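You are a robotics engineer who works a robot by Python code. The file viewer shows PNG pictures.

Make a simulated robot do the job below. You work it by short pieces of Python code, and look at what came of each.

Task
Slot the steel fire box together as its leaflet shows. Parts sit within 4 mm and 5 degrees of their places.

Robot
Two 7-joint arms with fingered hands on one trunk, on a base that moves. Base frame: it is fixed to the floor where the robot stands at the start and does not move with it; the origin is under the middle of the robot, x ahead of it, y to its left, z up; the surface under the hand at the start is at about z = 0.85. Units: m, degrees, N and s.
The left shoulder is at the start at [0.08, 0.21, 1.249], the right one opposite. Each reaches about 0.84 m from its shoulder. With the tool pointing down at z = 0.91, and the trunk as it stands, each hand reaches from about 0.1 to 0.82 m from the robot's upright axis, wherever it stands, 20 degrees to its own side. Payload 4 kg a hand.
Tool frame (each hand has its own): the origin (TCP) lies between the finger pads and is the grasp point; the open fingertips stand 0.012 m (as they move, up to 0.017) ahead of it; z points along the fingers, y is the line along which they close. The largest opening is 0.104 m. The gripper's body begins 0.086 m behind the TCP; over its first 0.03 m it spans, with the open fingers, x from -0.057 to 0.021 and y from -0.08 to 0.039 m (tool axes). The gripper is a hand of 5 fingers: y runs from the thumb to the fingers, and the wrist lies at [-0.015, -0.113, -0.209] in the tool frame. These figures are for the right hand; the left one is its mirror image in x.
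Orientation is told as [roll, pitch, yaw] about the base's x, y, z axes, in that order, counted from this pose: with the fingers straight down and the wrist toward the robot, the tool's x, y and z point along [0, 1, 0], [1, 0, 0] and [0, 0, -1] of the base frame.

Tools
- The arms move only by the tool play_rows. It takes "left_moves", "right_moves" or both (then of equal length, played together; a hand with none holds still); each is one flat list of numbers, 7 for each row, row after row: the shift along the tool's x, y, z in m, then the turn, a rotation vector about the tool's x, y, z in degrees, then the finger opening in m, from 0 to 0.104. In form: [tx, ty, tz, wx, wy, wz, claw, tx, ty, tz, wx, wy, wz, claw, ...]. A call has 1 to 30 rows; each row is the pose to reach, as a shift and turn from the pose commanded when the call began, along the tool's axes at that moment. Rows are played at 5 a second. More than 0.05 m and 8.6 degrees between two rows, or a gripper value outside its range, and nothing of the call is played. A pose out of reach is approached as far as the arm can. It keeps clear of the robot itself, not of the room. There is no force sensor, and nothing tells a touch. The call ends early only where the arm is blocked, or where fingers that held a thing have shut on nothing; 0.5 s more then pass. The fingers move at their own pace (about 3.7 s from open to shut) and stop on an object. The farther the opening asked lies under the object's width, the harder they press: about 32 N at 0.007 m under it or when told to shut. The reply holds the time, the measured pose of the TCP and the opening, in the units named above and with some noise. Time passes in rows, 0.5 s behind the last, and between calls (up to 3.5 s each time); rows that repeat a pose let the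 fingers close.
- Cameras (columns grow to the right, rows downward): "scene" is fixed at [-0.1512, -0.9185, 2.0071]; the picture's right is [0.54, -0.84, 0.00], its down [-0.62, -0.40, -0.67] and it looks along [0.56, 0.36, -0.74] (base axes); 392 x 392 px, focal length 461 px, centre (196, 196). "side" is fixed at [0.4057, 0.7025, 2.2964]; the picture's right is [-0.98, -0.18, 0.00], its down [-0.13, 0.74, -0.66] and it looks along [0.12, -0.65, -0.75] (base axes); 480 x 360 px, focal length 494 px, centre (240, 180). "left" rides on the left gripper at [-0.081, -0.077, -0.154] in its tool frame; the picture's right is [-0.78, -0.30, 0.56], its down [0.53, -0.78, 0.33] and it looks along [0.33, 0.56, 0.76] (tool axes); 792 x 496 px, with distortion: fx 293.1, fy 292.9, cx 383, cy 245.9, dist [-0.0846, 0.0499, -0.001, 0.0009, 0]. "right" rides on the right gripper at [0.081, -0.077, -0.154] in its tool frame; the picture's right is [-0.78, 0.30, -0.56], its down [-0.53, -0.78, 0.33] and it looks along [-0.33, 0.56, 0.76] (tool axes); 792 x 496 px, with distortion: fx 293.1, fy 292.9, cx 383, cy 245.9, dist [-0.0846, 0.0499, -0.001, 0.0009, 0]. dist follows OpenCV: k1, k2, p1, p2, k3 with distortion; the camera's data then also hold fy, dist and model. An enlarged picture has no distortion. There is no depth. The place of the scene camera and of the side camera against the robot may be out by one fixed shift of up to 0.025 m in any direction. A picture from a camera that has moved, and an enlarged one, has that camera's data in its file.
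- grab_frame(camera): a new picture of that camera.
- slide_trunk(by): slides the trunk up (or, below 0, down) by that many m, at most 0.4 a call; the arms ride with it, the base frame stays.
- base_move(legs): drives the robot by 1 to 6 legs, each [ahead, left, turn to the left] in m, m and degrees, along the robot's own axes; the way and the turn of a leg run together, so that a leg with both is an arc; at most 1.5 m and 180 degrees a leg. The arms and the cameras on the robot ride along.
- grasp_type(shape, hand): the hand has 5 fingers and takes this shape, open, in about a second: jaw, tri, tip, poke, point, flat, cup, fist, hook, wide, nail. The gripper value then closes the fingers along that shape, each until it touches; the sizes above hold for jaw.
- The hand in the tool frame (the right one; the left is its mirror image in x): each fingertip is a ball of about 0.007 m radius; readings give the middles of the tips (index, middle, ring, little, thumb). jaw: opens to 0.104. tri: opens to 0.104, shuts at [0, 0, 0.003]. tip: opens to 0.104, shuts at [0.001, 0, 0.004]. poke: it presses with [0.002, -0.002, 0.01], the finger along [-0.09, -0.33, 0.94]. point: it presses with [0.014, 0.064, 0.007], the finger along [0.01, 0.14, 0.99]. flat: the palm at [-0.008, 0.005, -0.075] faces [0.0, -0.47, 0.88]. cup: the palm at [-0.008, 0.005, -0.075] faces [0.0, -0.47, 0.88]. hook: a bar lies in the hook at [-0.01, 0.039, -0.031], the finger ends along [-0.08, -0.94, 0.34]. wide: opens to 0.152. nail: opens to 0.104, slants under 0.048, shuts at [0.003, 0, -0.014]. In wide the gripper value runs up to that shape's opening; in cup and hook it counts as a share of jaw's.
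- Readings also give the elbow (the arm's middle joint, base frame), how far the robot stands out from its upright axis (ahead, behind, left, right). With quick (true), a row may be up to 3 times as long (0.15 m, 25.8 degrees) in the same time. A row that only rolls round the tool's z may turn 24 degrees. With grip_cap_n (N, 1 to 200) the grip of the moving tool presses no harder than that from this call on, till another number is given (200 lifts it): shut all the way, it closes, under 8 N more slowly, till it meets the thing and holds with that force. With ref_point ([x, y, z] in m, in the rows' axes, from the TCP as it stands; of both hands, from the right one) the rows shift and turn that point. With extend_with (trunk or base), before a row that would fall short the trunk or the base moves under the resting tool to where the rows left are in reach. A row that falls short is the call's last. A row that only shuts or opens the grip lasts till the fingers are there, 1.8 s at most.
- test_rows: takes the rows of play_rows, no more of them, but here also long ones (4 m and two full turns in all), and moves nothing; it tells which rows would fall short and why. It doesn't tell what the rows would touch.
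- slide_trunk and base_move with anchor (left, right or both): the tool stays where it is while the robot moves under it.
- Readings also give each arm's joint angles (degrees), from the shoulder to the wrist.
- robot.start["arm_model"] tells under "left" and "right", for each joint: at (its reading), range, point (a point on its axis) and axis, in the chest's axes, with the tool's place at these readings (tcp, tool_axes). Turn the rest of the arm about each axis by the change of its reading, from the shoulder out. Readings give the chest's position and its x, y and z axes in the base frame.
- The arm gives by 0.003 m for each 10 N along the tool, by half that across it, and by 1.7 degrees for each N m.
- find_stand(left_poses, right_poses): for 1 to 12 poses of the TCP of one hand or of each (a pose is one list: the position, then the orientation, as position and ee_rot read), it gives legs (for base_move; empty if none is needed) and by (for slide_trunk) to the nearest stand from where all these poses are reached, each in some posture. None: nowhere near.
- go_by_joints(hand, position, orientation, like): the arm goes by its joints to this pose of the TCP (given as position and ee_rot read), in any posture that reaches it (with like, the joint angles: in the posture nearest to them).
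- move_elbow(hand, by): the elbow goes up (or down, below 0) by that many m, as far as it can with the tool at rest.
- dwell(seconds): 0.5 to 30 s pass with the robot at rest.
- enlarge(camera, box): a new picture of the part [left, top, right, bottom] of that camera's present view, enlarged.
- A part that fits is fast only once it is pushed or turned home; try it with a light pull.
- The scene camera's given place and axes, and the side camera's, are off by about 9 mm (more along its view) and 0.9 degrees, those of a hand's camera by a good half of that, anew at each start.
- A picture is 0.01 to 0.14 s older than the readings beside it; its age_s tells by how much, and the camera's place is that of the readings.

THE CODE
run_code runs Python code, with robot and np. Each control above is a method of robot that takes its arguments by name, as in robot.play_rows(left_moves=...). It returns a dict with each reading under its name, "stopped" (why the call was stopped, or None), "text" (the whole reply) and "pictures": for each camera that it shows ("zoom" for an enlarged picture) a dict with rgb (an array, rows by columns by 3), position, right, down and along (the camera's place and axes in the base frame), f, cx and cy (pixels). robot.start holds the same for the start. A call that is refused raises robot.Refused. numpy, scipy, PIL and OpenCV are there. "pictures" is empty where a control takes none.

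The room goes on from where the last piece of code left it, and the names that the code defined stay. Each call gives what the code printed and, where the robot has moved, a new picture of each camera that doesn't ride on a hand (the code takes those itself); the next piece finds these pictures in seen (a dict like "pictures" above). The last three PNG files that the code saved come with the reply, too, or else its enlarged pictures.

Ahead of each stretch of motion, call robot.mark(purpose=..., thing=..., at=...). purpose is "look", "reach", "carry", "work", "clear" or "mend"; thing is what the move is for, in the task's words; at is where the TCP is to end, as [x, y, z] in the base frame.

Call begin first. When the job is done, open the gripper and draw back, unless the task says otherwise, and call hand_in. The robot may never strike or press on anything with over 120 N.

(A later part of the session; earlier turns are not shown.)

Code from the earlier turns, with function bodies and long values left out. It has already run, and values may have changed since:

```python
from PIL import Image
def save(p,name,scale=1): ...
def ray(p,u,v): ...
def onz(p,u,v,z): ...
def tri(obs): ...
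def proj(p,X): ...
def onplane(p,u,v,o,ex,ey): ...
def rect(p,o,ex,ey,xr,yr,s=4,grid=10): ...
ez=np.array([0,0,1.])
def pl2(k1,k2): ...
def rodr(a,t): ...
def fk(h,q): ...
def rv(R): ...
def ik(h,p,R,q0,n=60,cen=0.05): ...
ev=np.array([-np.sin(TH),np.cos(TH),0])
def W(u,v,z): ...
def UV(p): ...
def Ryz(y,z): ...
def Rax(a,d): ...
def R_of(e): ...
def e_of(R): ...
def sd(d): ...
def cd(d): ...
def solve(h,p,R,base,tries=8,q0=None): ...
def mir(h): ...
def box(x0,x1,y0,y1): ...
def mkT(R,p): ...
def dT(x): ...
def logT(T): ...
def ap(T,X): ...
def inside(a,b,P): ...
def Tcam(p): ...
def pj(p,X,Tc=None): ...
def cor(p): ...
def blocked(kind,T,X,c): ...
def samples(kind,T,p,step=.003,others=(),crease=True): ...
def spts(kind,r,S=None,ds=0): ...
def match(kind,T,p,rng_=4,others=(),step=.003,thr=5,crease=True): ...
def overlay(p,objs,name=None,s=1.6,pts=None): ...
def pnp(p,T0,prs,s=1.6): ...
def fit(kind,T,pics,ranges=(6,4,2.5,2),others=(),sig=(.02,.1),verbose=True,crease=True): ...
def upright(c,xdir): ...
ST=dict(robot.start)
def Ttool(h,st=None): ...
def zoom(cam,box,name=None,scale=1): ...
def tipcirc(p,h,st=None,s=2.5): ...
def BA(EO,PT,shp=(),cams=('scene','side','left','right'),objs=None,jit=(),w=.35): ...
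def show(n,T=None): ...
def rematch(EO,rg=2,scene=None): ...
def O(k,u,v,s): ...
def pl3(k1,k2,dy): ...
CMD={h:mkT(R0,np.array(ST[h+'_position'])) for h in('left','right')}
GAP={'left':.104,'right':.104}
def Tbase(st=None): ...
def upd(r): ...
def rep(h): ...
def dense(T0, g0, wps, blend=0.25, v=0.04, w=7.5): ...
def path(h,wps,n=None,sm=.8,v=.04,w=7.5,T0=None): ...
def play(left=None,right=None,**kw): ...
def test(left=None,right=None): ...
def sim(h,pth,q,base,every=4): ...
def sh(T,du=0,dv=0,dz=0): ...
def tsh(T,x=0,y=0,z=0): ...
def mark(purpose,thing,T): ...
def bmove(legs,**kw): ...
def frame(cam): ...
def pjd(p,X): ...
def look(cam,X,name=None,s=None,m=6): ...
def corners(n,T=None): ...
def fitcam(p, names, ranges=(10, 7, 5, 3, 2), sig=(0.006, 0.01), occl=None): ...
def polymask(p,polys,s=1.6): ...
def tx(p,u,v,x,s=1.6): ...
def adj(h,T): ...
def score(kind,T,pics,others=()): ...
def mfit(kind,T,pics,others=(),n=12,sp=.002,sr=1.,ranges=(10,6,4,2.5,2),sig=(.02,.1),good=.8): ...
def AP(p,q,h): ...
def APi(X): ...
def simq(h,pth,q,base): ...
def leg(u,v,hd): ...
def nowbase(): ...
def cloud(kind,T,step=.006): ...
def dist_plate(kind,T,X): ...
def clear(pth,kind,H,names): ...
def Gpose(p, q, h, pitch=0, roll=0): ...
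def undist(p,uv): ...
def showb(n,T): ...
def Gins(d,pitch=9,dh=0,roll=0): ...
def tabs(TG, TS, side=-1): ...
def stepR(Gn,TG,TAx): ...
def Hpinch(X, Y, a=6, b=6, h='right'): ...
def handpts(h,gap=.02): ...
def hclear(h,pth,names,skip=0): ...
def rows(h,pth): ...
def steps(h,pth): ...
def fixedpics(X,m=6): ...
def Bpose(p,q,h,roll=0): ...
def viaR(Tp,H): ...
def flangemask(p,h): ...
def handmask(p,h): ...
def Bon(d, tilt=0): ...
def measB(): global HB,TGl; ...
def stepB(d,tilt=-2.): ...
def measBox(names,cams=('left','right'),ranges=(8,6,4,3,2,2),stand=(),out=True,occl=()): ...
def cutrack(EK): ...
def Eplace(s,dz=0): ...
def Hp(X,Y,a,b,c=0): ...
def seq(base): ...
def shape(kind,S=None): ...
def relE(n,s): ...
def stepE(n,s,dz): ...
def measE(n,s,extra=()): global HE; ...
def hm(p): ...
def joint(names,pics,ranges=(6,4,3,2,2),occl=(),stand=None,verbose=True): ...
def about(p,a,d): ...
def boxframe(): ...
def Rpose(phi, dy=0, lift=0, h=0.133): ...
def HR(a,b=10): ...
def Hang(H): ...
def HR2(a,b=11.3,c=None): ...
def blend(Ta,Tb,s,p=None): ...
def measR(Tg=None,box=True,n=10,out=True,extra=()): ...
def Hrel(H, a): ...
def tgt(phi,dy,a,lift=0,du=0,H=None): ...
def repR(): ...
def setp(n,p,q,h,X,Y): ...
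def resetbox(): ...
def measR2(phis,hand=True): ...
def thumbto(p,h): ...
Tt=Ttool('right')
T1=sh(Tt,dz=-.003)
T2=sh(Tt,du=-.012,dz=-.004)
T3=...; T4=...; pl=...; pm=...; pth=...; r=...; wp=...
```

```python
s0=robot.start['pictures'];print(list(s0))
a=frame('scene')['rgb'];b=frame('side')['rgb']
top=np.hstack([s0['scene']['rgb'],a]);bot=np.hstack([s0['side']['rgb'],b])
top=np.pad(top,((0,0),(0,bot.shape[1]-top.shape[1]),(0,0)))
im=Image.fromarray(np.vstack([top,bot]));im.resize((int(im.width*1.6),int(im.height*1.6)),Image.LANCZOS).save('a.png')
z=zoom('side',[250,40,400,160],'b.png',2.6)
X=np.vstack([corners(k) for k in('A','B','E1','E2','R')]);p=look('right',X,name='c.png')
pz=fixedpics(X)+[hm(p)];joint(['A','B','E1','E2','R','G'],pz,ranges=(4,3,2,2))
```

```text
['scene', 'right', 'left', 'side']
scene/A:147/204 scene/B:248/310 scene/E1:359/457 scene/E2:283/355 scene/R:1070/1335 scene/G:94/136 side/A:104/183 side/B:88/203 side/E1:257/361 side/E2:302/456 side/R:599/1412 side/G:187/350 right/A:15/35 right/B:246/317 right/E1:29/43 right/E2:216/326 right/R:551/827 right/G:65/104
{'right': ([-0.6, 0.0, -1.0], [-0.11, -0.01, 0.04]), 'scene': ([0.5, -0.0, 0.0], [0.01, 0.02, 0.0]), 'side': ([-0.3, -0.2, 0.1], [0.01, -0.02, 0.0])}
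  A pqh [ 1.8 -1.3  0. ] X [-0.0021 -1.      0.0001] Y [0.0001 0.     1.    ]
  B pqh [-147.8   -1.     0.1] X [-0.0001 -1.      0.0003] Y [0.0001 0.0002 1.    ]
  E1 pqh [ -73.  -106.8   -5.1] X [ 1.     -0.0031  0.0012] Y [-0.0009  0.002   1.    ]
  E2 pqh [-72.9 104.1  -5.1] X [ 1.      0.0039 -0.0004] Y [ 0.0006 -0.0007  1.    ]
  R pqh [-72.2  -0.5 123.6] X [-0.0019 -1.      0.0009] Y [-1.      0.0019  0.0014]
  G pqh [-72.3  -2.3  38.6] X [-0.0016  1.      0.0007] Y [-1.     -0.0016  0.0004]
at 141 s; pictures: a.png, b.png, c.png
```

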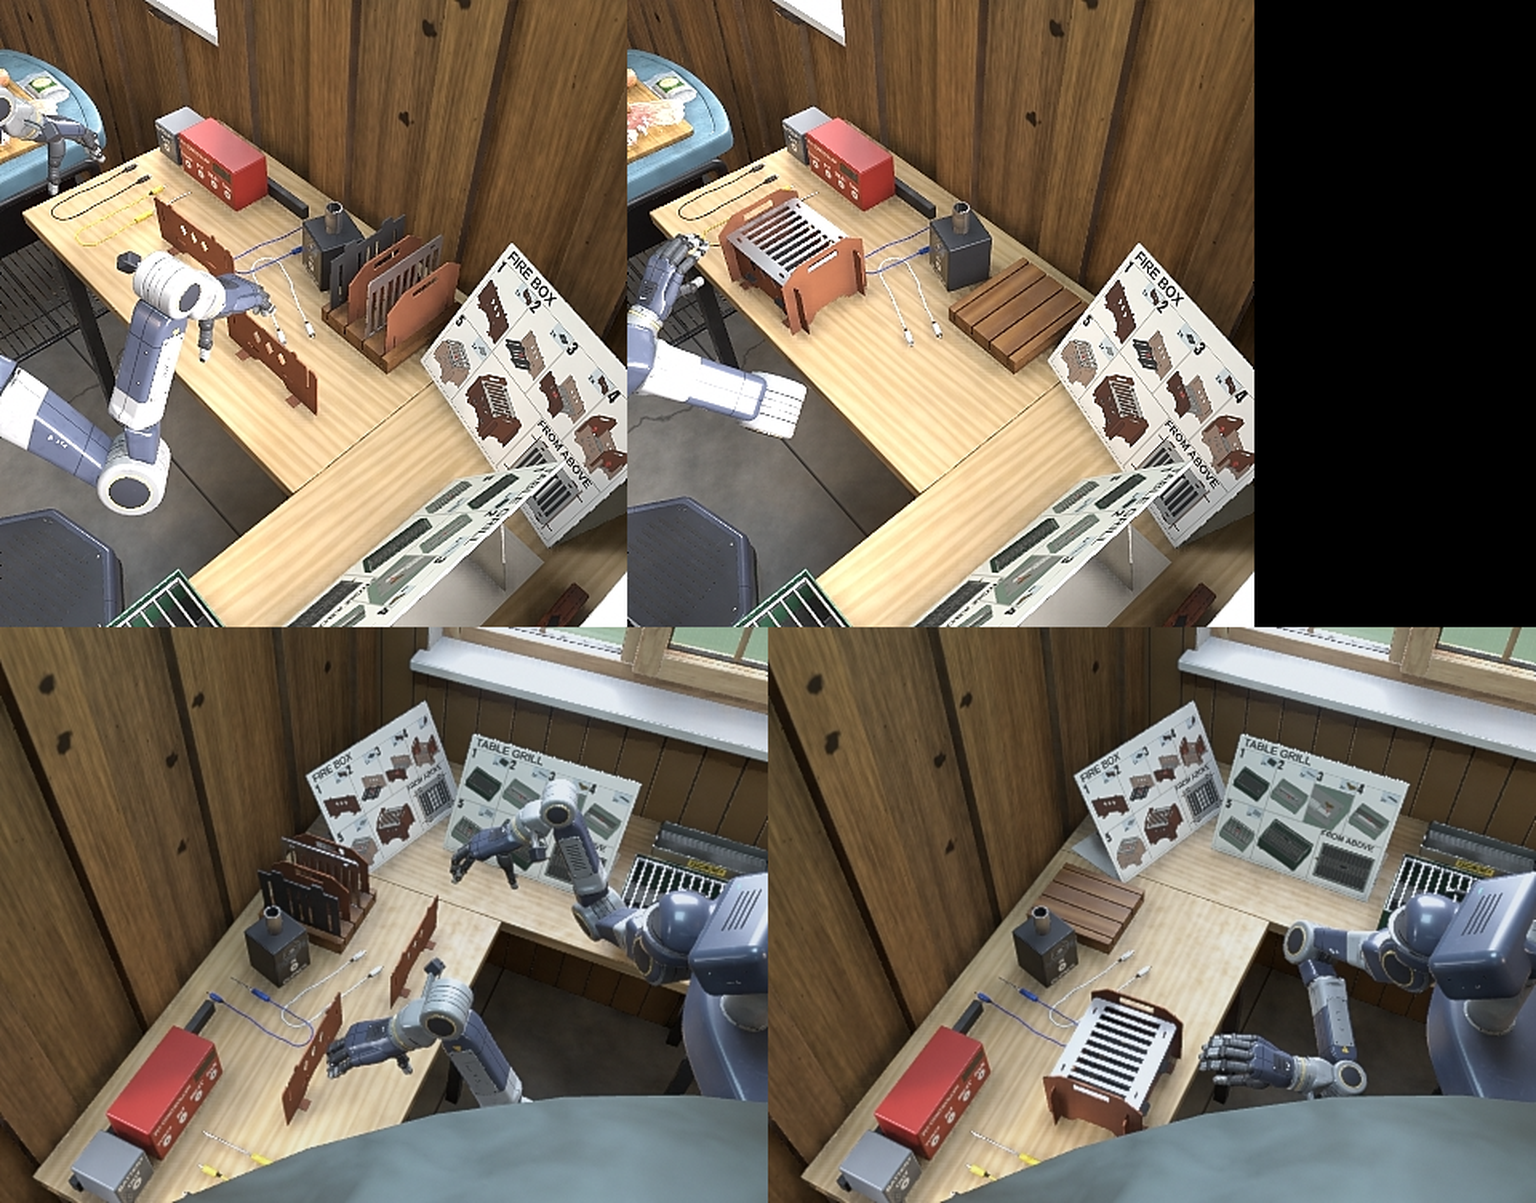

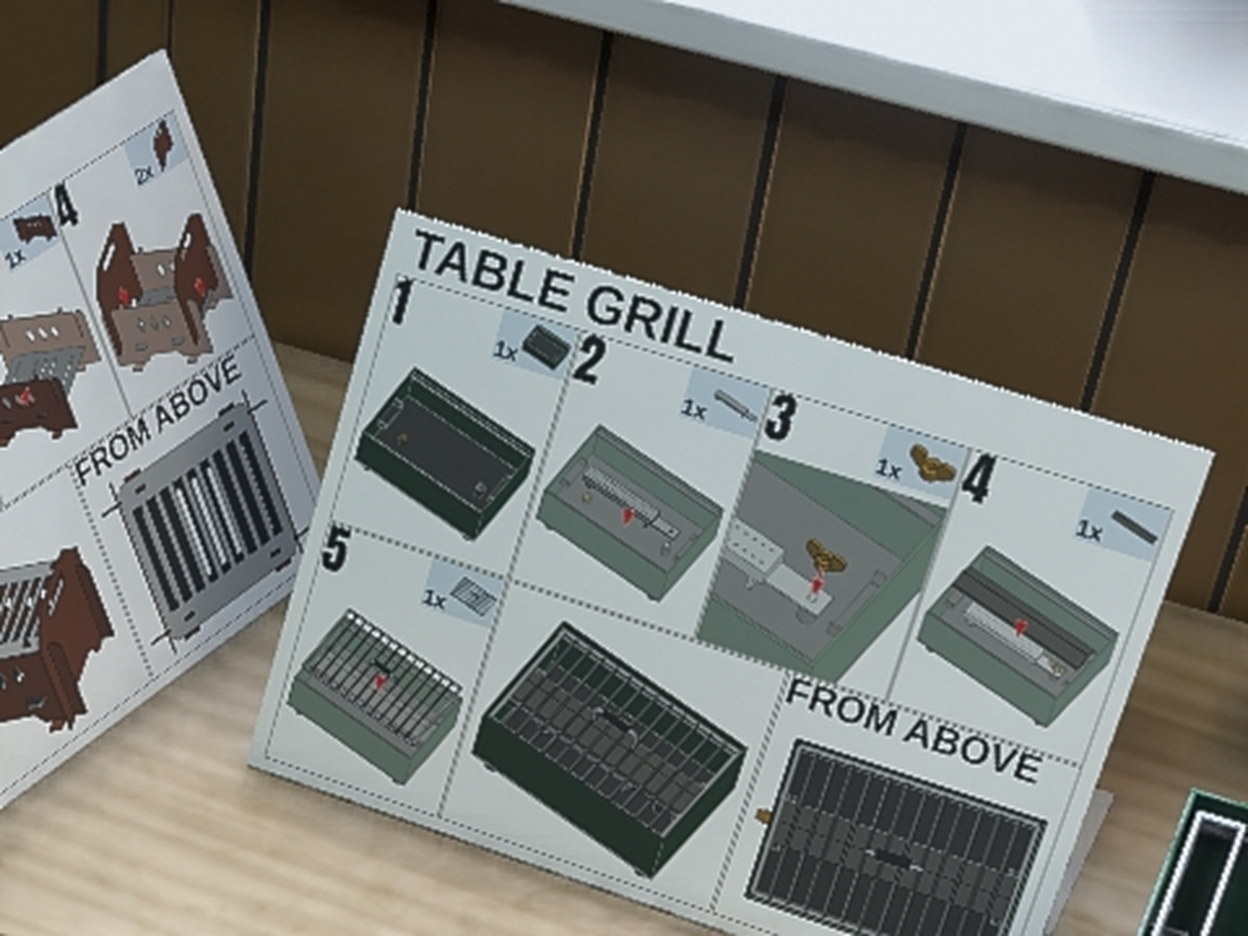

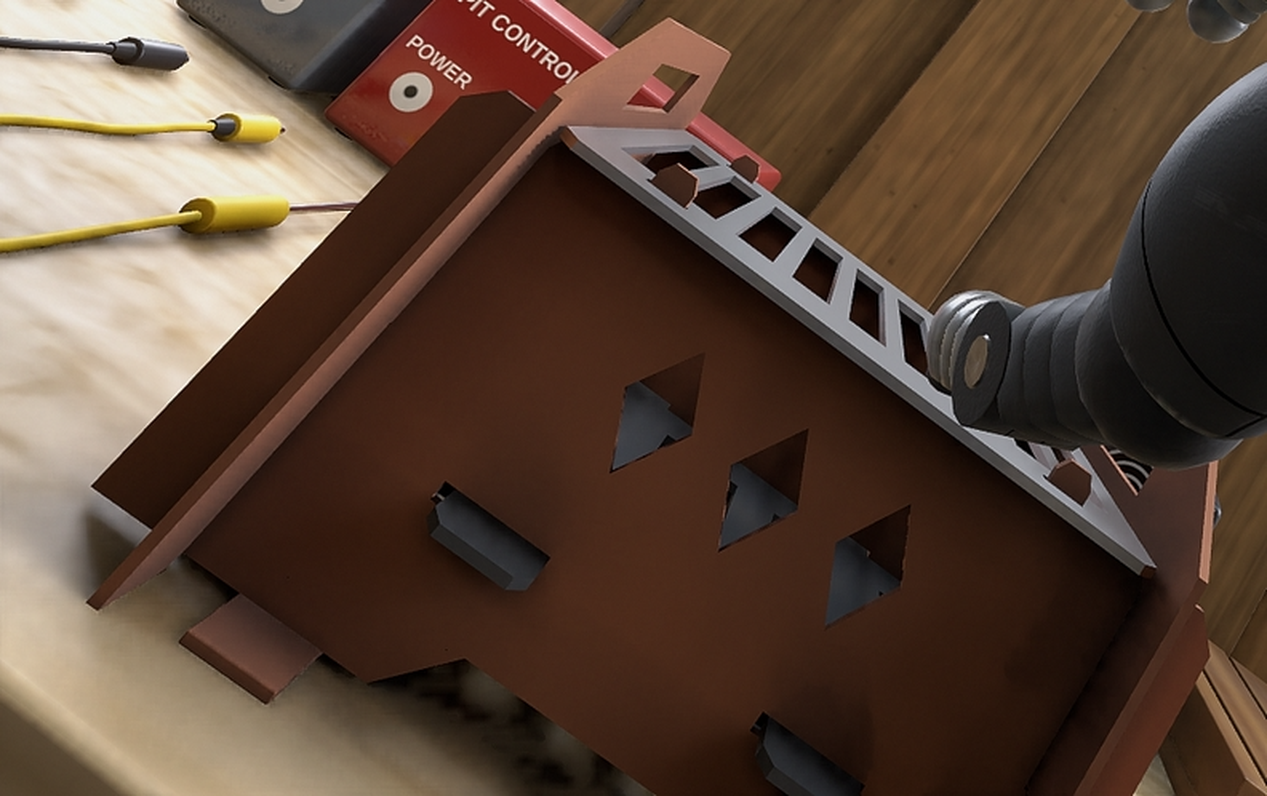

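```python
p=look('right',np.array([AP(-.19,.14,-.01),AP(-.14,.14,.02),AP(-.19,.05,-.01),AP(-.14,.05,.02)]) if np.linalg.norm(AP(1,0,0)-AP(0,0,0))>.5 else np.array([AP(-190,140,-10),AP(-140,140,20),AP(-190,50,-10),AP(-140,50,20)]),name='a.png')
z=zoom('scene',[262,185,362,285],'b.png',2.6)
p=look('scene',X,name='c.png')
```

```text
at 141 s; pictures: a.png, b.png, c.png
```

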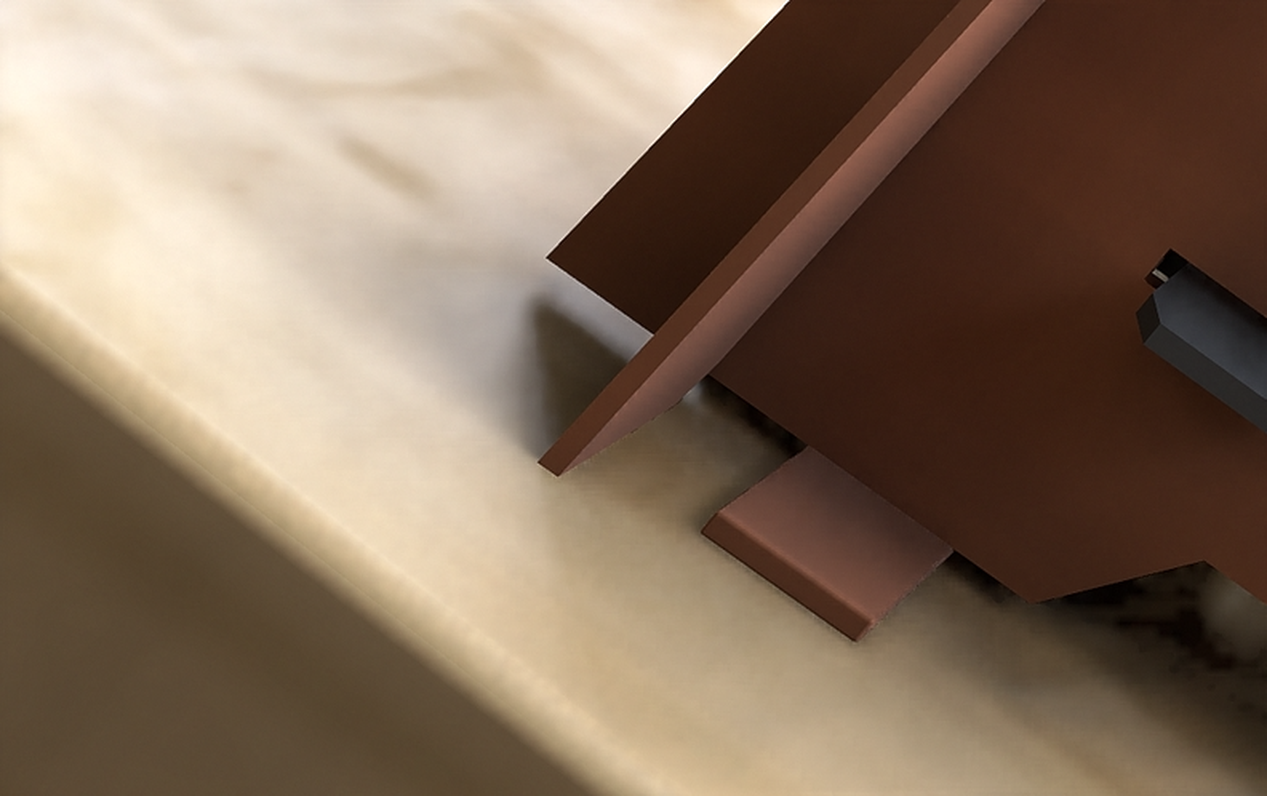

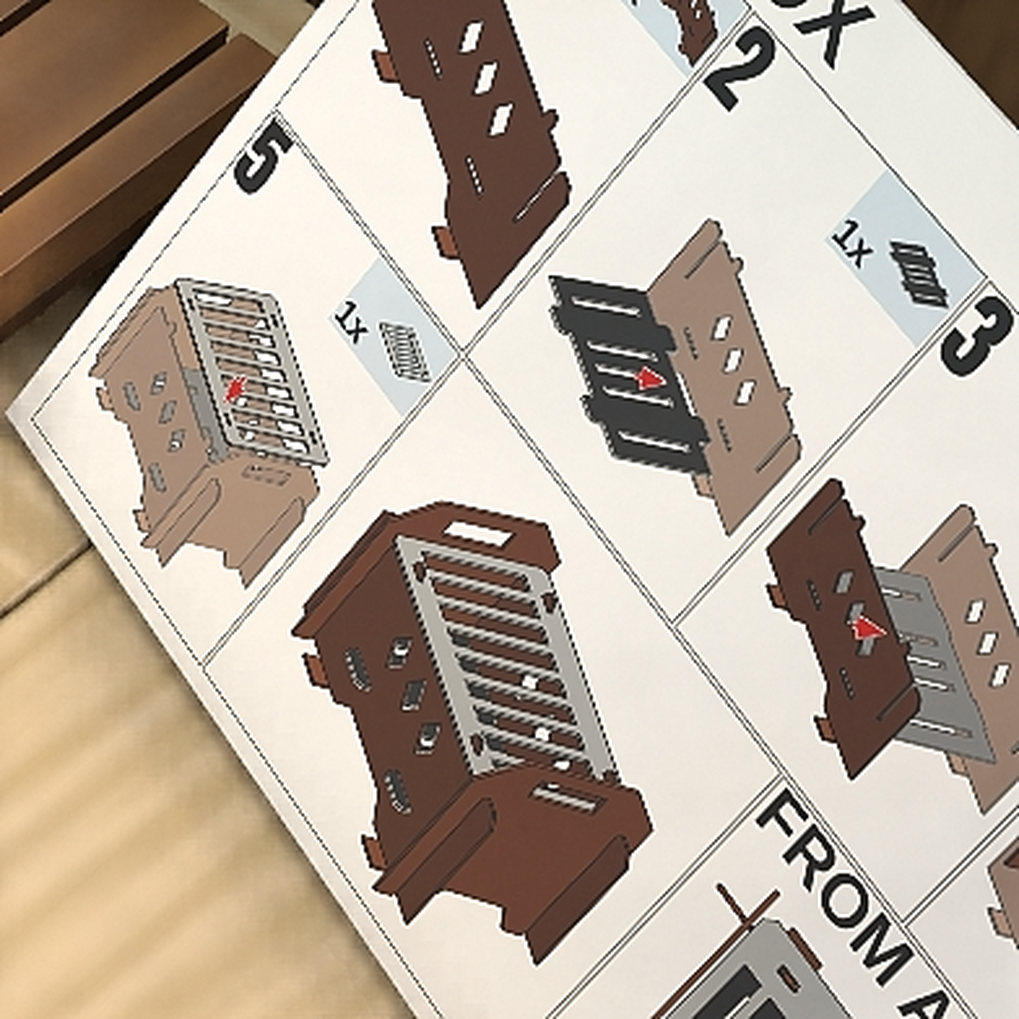

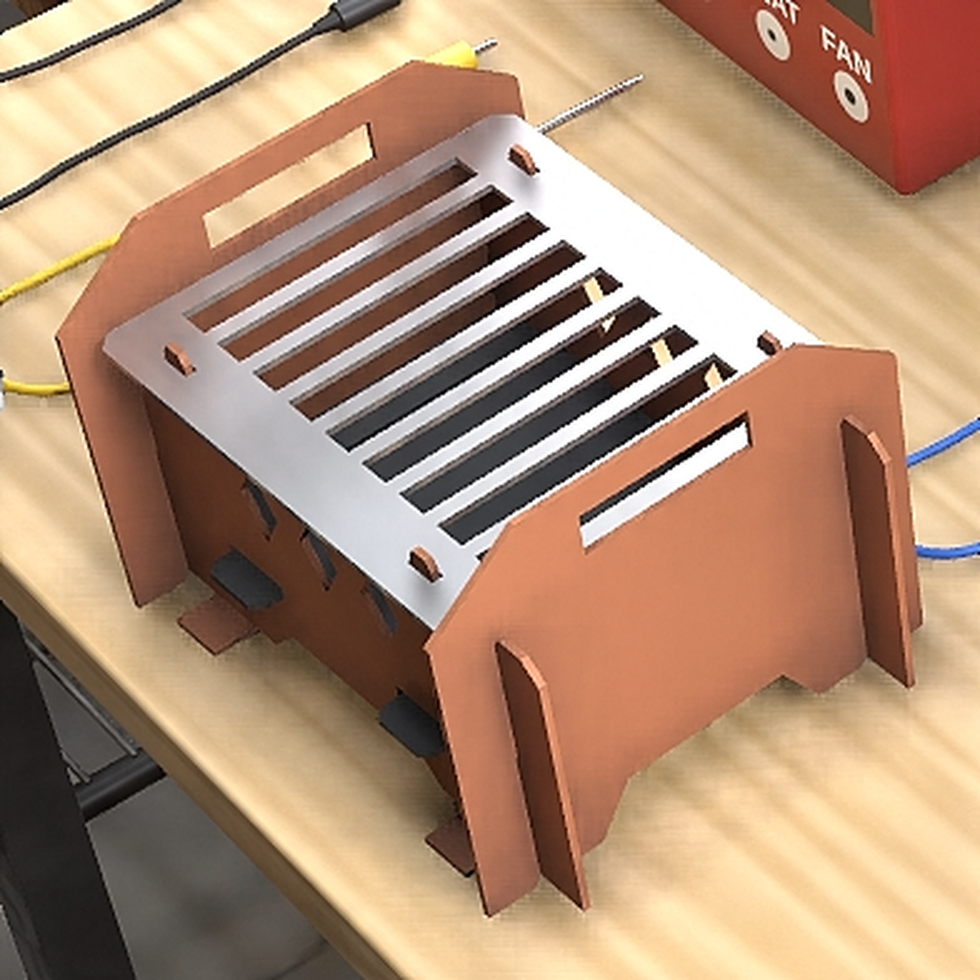

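Request:
hand_in()

```text
Handed in.
```

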